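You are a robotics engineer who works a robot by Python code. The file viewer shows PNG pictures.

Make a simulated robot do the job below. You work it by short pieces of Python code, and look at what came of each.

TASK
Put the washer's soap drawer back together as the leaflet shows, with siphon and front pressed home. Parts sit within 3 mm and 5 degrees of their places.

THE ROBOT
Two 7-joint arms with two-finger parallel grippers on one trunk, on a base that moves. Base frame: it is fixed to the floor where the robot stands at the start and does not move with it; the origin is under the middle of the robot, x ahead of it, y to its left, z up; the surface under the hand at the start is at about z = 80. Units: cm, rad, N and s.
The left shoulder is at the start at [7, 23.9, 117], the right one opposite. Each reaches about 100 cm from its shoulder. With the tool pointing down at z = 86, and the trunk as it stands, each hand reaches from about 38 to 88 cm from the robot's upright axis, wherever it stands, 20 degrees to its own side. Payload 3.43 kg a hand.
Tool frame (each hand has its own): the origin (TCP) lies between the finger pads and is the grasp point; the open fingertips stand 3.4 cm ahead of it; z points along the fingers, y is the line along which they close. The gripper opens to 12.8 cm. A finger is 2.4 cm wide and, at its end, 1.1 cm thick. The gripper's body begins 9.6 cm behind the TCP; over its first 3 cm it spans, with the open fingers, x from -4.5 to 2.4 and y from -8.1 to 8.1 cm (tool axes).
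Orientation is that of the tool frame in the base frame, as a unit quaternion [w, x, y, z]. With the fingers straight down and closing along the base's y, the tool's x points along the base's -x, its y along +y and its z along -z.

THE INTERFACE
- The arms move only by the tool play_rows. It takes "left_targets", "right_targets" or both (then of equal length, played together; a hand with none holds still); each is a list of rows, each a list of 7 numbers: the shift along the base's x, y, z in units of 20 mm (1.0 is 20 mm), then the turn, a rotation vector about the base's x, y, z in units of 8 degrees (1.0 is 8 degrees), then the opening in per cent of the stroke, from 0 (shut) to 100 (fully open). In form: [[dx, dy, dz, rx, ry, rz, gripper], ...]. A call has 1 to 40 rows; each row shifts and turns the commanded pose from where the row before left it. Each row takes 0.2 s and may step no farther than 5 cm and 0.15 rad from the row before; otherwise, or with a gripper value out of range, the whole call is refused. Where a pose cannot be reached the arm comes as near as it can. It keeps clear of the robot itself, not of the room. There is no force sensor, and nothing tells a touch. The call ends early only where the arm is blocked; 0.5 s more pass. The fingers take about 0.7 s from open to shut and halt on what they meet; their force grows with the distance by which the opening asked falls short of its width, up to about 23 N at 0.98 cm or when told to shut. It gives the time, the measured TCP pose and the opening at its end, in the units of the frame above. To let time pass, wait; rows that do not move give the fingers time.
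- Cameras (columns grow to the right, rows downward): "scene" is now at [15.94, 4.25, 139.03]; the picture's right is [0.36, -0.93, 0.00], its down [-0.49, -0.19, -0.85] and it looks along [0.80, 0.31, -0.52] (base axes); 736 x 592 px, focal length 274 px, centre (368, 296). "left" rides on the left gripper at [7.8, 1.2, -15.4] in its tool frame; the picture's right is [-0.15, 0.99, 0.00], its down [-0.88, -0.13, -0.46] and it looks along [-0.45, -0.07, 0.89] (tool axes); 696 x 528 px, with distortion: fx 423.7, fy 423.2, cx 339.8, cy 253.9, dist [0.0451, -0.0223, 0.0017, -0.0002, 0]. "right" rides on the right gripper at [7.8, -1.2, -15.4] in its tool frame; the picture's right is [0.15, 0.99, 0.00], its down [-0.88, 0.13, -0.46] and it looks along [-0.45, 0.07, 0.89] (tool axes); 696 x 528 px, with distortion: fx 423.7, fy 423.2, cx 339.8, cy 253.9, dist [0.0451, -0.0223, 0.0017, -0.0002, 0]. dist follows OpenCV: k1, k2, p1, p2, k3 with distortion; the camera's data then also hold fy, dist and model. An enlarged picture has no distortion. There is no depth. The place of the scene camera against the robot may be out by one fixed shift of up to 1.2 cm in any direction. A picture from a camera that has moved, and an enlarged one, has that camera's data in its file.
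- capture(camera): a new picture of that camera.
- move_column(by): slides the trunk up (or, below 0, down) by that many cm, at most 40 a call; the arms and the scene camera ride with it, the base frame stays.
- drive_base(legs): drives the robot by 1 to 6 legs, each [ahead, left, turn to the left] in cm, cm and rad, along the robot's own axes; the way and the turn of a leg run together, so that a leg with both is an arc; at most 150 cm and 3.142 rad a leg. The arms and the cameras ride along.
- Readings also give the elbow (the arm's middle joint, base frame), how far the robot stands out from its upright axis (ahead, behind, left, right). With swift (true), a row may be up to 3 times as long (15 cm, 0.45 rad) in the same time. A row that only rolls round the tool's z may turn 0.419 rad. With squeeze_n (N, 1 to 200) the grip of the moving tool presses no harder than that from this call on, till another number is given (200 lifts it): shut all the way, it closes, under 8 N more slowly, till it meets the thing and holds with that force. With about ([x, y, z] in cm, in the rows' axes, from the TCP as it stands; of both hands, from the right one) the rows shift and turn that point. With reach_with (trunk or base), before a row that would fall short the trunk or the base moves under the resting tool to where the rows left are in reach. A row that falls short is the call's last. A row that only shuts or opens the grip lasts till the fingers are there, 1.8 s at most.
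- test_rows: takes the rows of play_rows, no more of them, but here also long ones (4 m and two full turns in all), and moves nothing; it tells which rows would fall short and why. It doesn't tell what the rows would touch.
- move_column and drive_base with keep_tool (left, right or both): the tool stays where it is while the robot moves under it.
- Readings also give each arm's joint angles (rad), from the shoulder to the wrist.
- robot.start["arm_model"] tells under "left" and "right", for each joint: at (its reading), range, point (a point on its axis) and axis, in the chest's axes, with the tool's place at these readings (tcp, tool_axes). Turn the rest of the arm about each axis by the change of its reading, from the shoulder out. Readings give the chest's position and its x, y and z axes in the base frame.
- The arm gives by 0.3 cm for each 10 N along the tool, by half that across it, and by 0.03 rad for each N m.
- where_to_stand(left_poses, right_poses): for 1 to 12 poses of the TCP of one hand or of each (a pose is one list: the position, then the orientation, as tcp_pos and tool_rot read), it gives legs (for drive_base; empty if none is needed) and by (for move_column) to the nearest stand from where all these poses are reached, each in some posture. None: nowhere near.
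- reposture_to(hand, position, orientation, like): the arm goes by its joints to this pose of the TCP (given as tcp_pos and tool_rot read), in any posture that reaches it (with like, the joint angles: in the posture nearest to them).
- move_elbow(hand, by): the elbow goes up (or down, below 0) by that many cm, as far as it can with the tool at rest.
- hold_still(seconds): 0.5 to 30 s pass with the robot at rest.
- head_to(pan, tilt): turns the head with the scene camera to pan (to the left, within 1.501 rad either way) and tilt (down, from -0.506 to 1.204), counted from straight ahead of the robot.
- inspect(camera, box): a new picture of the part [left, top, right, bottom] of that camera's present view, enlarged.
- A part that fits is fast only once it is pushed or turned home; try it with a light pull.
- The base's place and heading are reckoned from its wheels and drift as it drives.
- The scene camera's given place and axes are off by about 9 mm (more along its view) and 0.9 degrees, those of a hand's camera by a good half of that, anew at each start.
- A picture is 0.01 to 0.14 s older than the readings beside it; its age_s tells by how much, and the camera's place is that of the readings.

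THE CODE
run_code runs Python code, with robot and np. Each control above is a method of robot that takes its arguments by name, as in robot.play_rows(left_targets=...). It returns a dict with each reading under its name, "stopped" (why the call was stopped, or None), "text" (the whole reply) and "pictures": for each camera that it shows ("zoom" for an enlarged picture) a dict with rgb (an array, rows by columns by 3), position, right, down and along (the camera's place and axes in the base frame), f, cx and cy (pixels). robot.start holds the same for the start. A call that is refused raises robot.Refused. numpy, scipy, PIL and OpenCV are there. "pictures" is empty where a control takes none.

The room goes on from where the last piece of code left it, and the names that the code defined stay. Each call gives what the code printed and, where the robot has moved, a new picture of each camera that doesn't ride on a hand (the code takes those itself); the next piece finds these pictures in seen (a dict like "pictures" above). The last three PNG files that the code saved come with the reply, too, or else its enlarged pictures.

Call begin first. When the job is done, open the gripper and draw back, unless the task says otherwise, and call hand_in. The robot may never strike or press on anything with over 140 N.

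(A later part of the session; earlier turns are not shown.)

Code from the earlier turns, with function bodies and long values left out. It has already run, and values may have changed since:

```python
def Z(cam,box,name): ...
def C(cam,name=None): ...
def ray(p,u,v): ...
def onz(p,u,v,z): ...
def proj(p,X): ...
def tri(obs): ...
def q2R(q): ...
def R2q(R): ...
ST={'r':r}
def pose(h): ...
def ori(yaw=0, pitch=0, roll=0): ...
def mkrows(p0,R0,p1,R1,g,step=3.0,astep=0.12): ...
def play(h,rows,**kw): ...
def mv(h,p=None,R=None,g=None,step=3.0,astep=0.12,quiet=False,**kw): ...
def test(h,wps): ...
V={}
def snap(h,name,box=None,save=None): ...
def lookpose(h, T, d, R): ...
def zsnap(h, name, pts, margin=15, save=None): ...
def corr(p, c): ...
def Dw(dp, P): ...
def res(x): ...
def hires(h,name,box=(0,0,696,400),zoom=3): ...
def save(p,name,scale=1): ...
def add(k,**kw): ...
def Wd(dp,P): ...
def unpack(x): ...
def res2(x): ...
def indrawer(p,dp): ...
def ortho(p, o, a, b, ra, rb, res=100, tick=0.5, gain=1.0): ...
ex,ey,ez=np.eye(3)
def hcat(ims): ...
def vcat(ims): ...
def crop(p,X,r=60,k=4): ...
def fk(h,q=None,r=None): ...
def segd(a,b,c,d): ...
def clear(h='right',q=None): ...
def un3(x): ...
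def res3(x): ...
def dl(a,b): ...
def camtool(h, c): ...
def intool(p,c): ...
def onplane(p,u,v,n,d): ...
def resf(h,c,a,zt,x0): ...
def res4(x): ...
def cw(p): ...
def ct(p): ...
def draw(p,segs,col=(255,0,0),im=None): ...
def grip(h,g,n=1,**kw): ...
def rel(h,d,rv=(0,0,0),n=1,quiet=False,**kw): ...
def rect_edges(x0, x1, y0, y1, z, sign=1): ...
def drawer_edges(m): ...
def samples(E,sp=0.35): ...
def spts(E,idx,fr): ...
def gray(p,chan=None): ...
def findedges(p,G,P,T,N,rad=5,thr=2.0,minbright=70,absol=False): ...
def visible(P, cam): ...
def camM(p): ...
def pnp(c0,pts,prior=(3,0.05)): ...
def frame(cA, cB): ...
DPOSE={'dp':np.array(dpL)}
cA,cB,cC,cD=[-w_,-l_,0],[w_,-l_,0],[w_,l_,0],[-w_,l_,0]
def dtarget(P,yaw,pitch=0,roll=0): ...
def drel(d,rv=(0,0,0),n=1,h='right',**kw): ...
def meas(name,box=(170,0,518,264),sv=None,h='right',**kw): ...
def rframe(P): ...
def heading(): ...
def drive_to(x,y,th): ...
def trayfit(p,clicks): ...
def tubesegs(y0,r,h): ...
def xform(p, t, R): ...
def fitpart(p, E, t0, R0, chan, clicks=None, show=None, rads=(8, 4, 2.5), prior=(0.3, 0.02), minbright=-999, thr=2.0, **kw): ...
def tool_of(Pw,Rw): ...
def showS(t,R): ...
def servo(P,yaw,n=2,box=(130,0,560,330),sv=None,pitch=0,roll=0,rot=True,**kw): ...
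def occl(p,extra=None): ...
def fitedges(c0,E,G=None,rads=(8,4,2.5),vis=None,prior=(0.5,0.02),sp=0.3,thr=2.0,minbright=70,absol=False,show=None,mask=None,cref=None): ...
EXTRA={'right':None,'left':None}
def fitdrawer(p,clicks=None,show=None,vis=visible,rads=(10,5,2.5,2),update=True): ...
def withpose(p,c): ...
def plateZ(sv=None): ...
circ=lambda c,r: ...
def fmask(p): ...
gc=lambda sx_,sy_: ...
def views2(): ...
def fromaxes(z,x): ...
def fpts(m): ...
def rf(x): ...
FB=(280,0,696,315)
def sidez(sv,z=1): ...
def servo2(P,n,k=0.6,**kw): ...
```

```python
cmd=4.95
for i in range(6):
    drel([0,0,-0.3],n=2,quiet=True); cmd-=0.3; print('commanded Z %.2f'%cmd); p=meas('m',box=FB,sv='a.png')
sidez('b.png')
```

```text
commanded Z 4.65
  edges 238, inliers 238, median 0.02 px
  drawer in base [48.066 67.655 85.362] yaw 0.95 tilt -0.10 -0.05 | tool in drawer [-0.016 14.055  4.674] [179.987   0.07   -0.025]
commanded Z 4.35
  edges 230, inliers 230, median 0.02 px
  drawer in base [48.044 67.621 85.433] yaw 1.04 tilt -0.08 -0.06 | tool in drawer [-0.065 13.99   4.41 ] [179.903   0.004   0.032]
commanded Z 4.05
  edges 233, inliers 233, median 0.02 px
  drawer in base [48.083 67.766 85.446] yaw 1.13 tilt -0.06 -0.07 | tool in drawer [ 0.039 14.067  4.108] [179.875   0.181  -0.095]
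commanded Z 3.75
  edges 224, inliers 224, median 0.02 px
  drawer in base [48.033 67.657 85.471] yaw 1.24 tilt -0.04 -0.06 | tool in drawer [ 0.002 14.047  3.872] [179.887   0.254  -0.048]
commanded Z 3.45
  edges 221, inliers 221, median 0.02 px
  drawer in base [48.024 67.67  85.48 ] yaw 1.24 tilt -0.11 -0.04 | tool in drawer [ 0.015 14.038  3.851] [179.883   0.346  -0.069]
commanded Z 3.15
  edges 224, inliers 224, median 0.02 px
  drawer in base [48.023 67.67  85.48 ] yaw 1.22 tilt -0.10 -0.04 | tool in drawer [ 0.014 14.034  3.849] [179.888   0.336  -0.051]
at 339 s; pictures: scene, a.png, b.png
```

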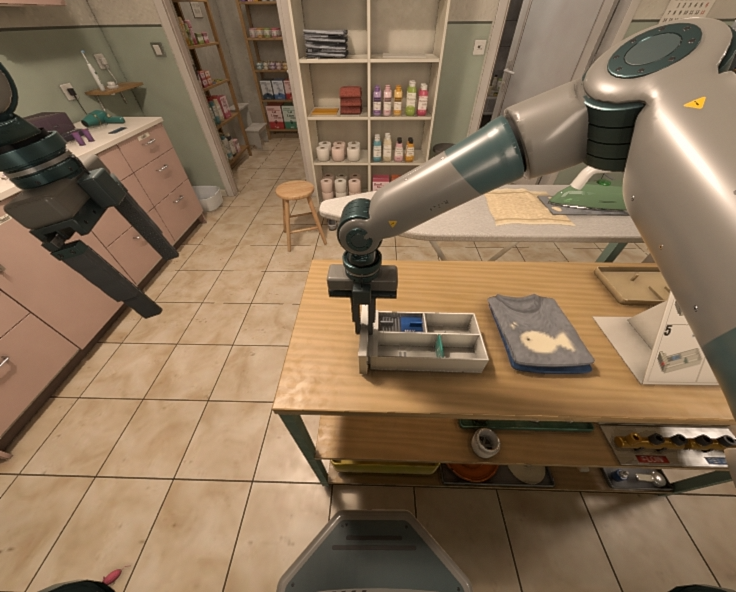

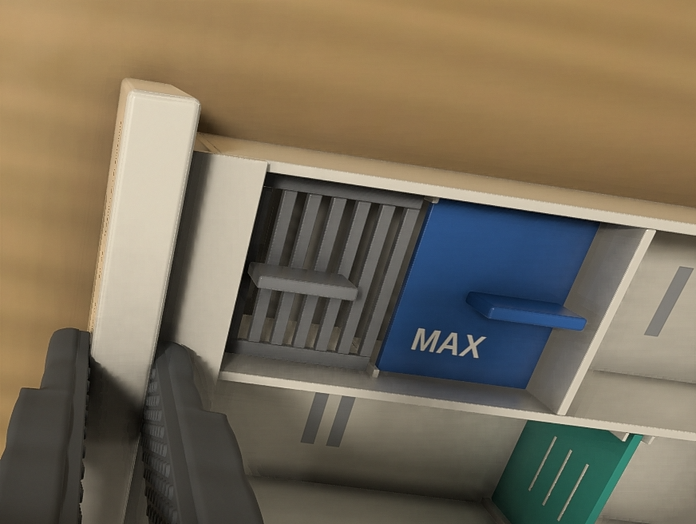

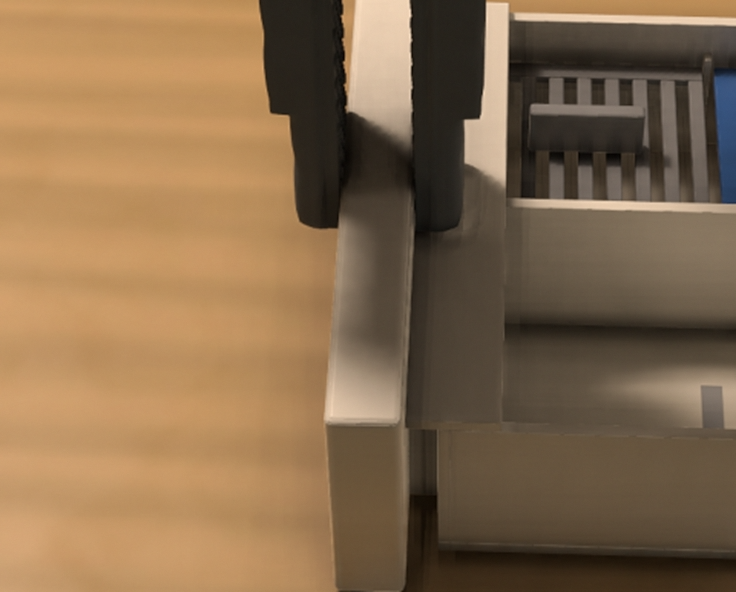

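```python
drel([0,0,-0.35],n=2,quiet=True); cmd-=0.35; p=meas('m',box=FB)
dp_keep=DPOSE['dp'].copy()
drel([0,0,3.85-cmd],n=4); p=meas('m',box=FB)
drel([0,0,0.45],n=3); p=meas('m',box=FB,sv='a.png')
sidez('b.png',-1)
```

```text
edges 223, inliers 223, median 0.02 px
  drawer in base [48.034 67.676 85.476] yaw 1.21 tilt -0.11 -0.03 | tool in drawer [ 0.014 14.034  3.848] [179.881   0.325  -0.007]
right at [47.93 81.63 89.42] moved [ 0.12 -0.09  0.1 ] turned [ 0.    -0.114 -0.229] gap 1.67 t 340.5
  edges 223, inliers 223, median 0.01 px
  drawer in base [48.124 67.796 85.35 ] yaw 1.01 tilt -0.14 0.03 | tool in drawer [ 0.013 14.027  3.845] [179.871   0.28    0.124]
right at [47.68 81.64 89.62] moved [-0.25  0.01  0.2 ] turned [ 0.345 -0.112  0.114] gap 1.67 t 341.4
  edges 224, inliers 224, median 0.24 px
  drawer in base [47.959 67.873 85.769] yaw 1.08 tilt -0.31 0.56 | tool in drawer [ 0.011 14.029  3.868] [179.859   0.218  -0.072]
at 341 s; pictures: scene, a.png, b.png
```

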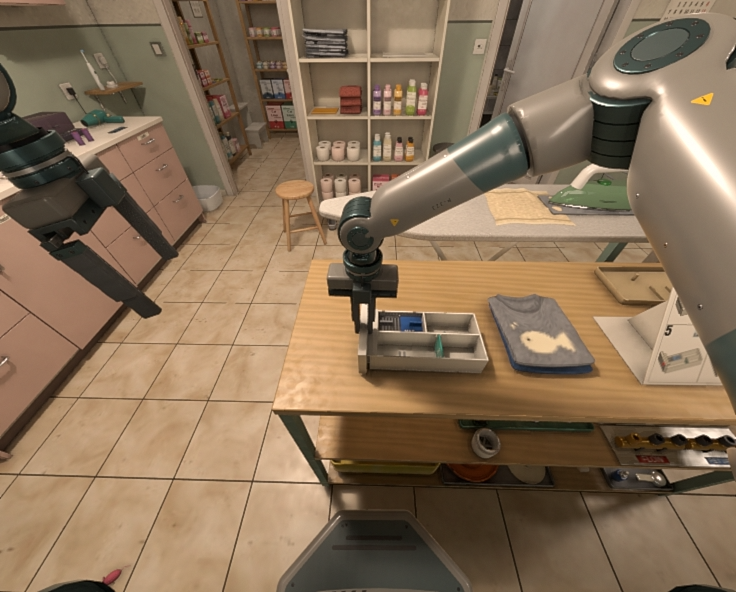

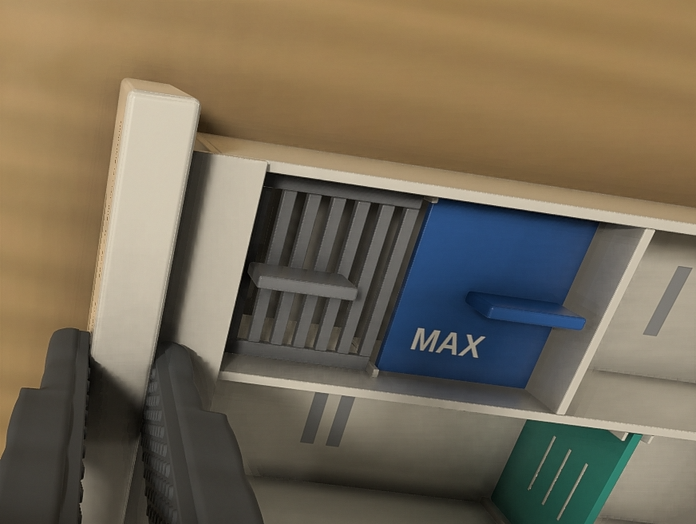

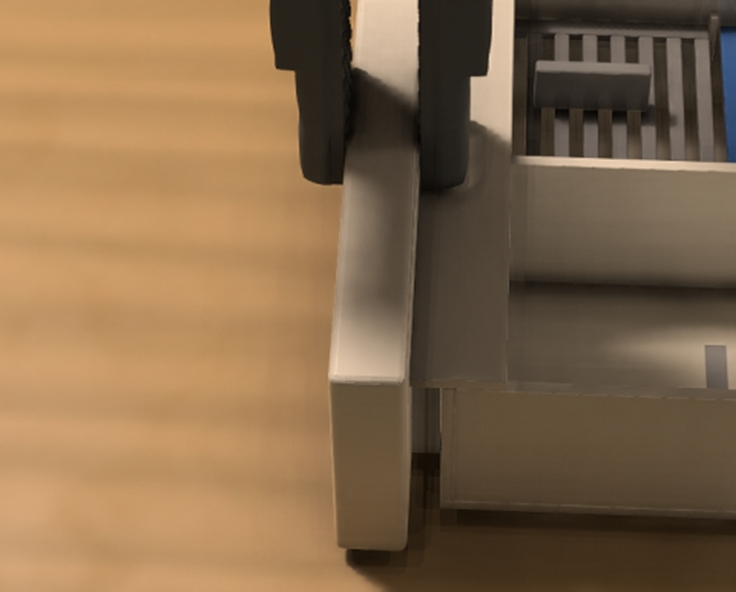

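```python
drel([0,0,-0.55],n=4)
grip('right',30,2)
drel([0,0,8],n=5)
grip('right',100)
EXTRA['right']=None
DPOSE['dp']=dp_keep
mv('right',*dtarget([-3,2,13],-180))
p=hires('right','Z1',(60,0,640,300),2); save(p,'a.png')
def vis2(P,cam): return visible(P,cam)&(P[:,1]<10.5)
cz=fitdrawer(p,vis=vis2)
save(ortho(cz,[0,0,0],ey,ex,(17,-14),(9,-9),35,tick=0),'b.png')
ps=C('scene'); u,v=proj(ps,Dw(DPOSE['dp'],[0,1,-2]))[0]
Z('scene',[int(u-80),int(v-60),int(u+80),int(v+60)],'c.png')
```

```text
right at [47.81 81.69 89.32] moved [ 0.13  0.05 -0.3 ] turned [-0.689  0.108  0.001] gap 1.67 t 342.6
gap 3.85 t 343.3
right at [47.88 81.55 97.13] moved [0.03 0.01 7.86] turned [0.115 0.001 0.   ] gap 3.88 t 344.9
gap 12.76 t 346.0
right at [44.93 69.71 98.2 ] err [-0.062  0.097 -0.268] rot err [ 0.001 -0.115  0.279] gap 12.76 t 347.8
  edges 545, inliers 544, median 0.24 px
  drawer in base [48.13  67.433 85.498] yaw 0.89 tilt -0.01 -0.00 | tool in drawer [-3.14   2.471 12.538] [-179.535   -0.039    0.191]
at 348 s; pictures: scene, a.png, b.png, c.png
```

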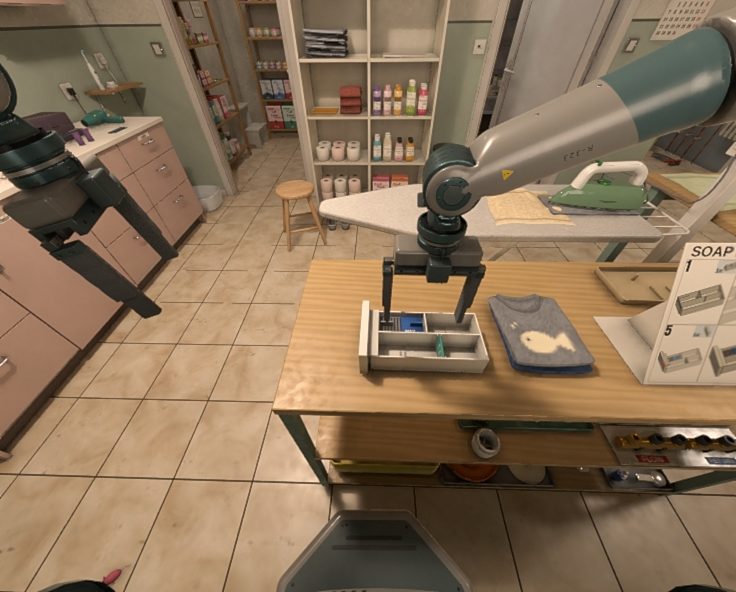

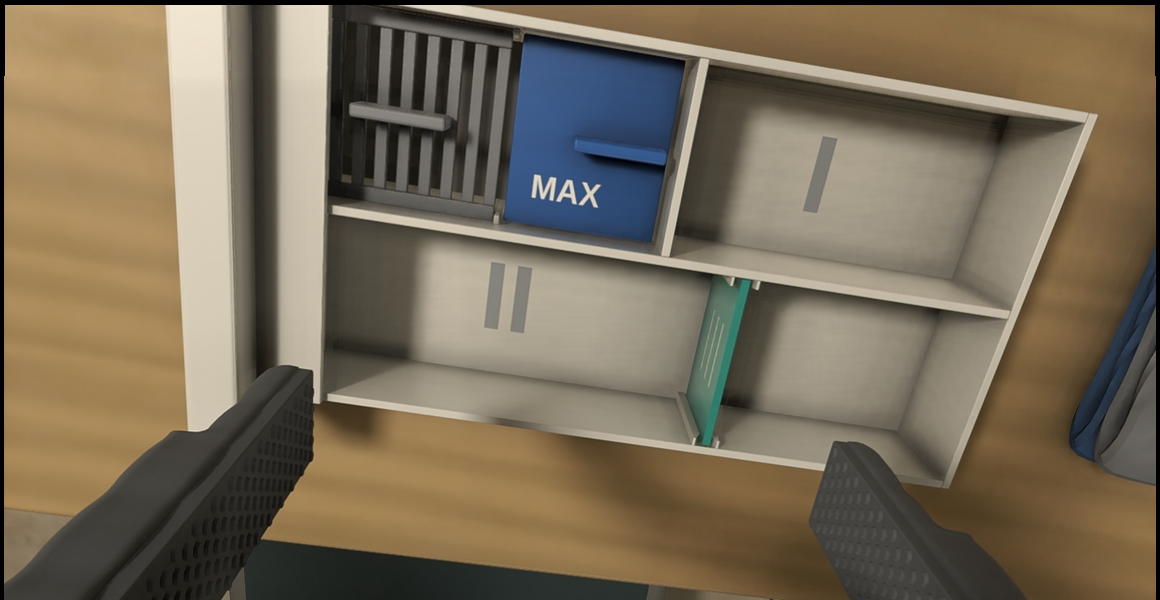

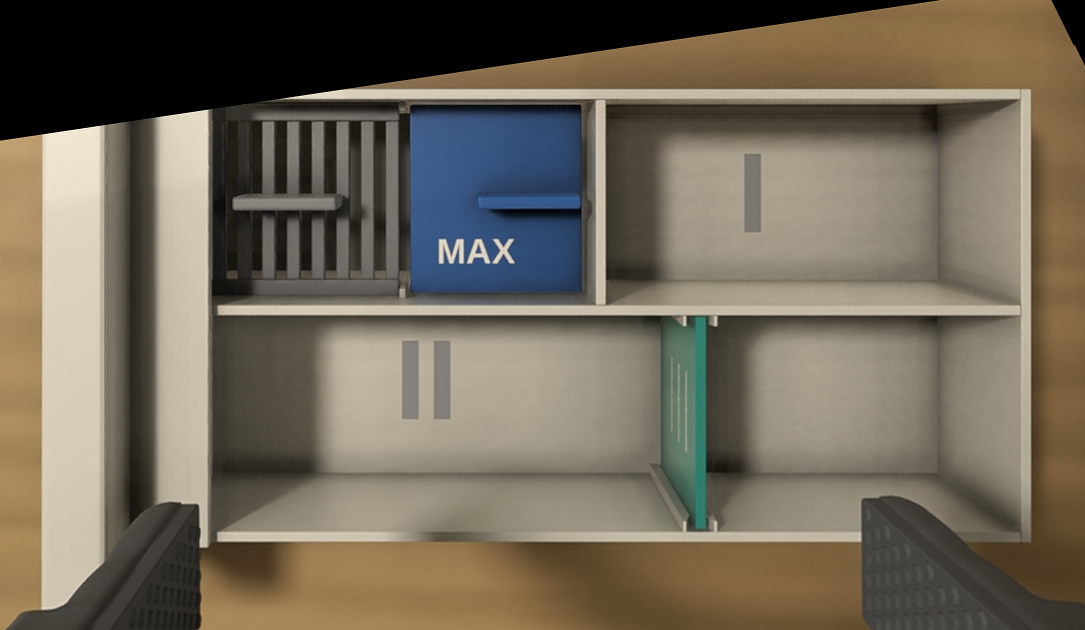

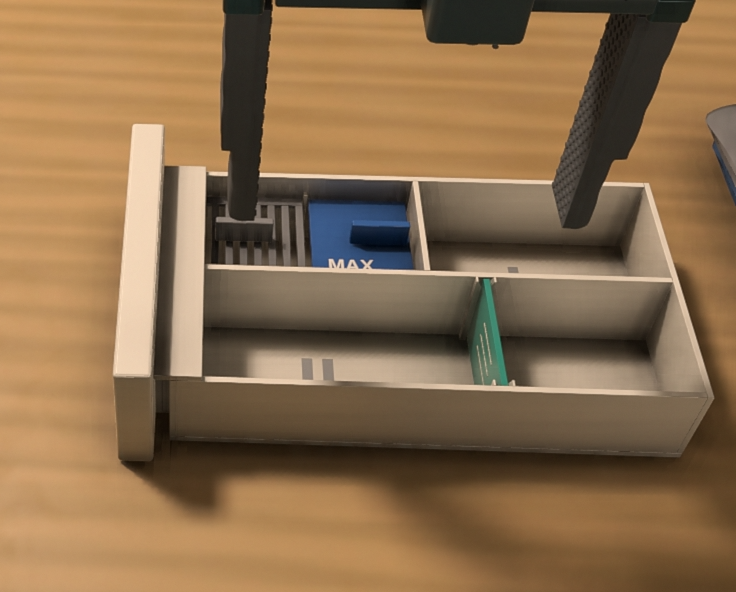

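```python
mv('right',rframe([48,-10,116]),ori(-178))
mv('right',rframe([44,-22,118]),ori(-120))
mv('left',rframe([44,42,116]),ori(-50))
ST['r']=robot.hold_still(seconds=2)
ST['r']=robot.head_to(pan=-0.3,tilt=0.8)
ps=C('scene'); u,v=proj(ps,Dw(DPOSE['dp'],[0,1,-2]))[0]
Z('scene',[int(u-80),int(v-60),int(u+80),int(v+60)],'c.png'); print(ST['r']['left_finger_gap'],ST['r']['right_finger_gap'])
```

```text
right at [ 43.24  68.97 115.94] err [-0.162 -0.121 -0.06 ] rot err [ 0.119 -0.227  0.062] gap 12.76 t 349.7
right at [ 40.28  56.93 118.25] err [0.188 0.048 0.25 ] rot err [0.099 0.057 0.101] gap 12.76 t 352.0
left at [ 36.24 120.69 116.29] err [-0.206 -0.088  0.29 ] rot err [-0.208  0.097 -0.055] gap 12.79 t 353.6
12.79 12.76
at 357 s; pictures: scene, c.png
```

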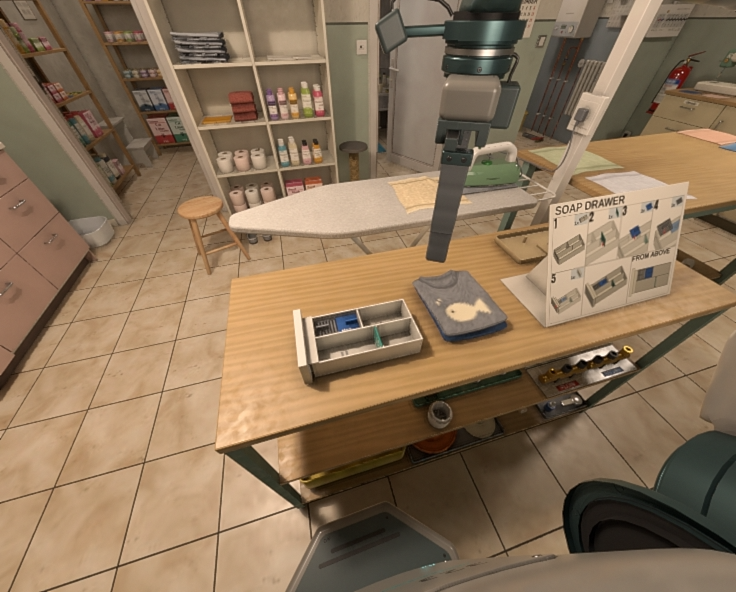

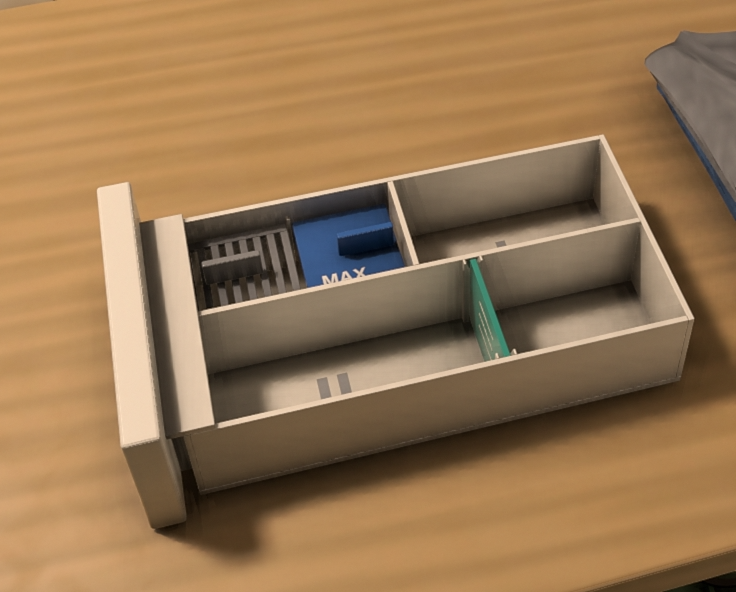

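Request:
hand_in()

```text
Handed in.
```

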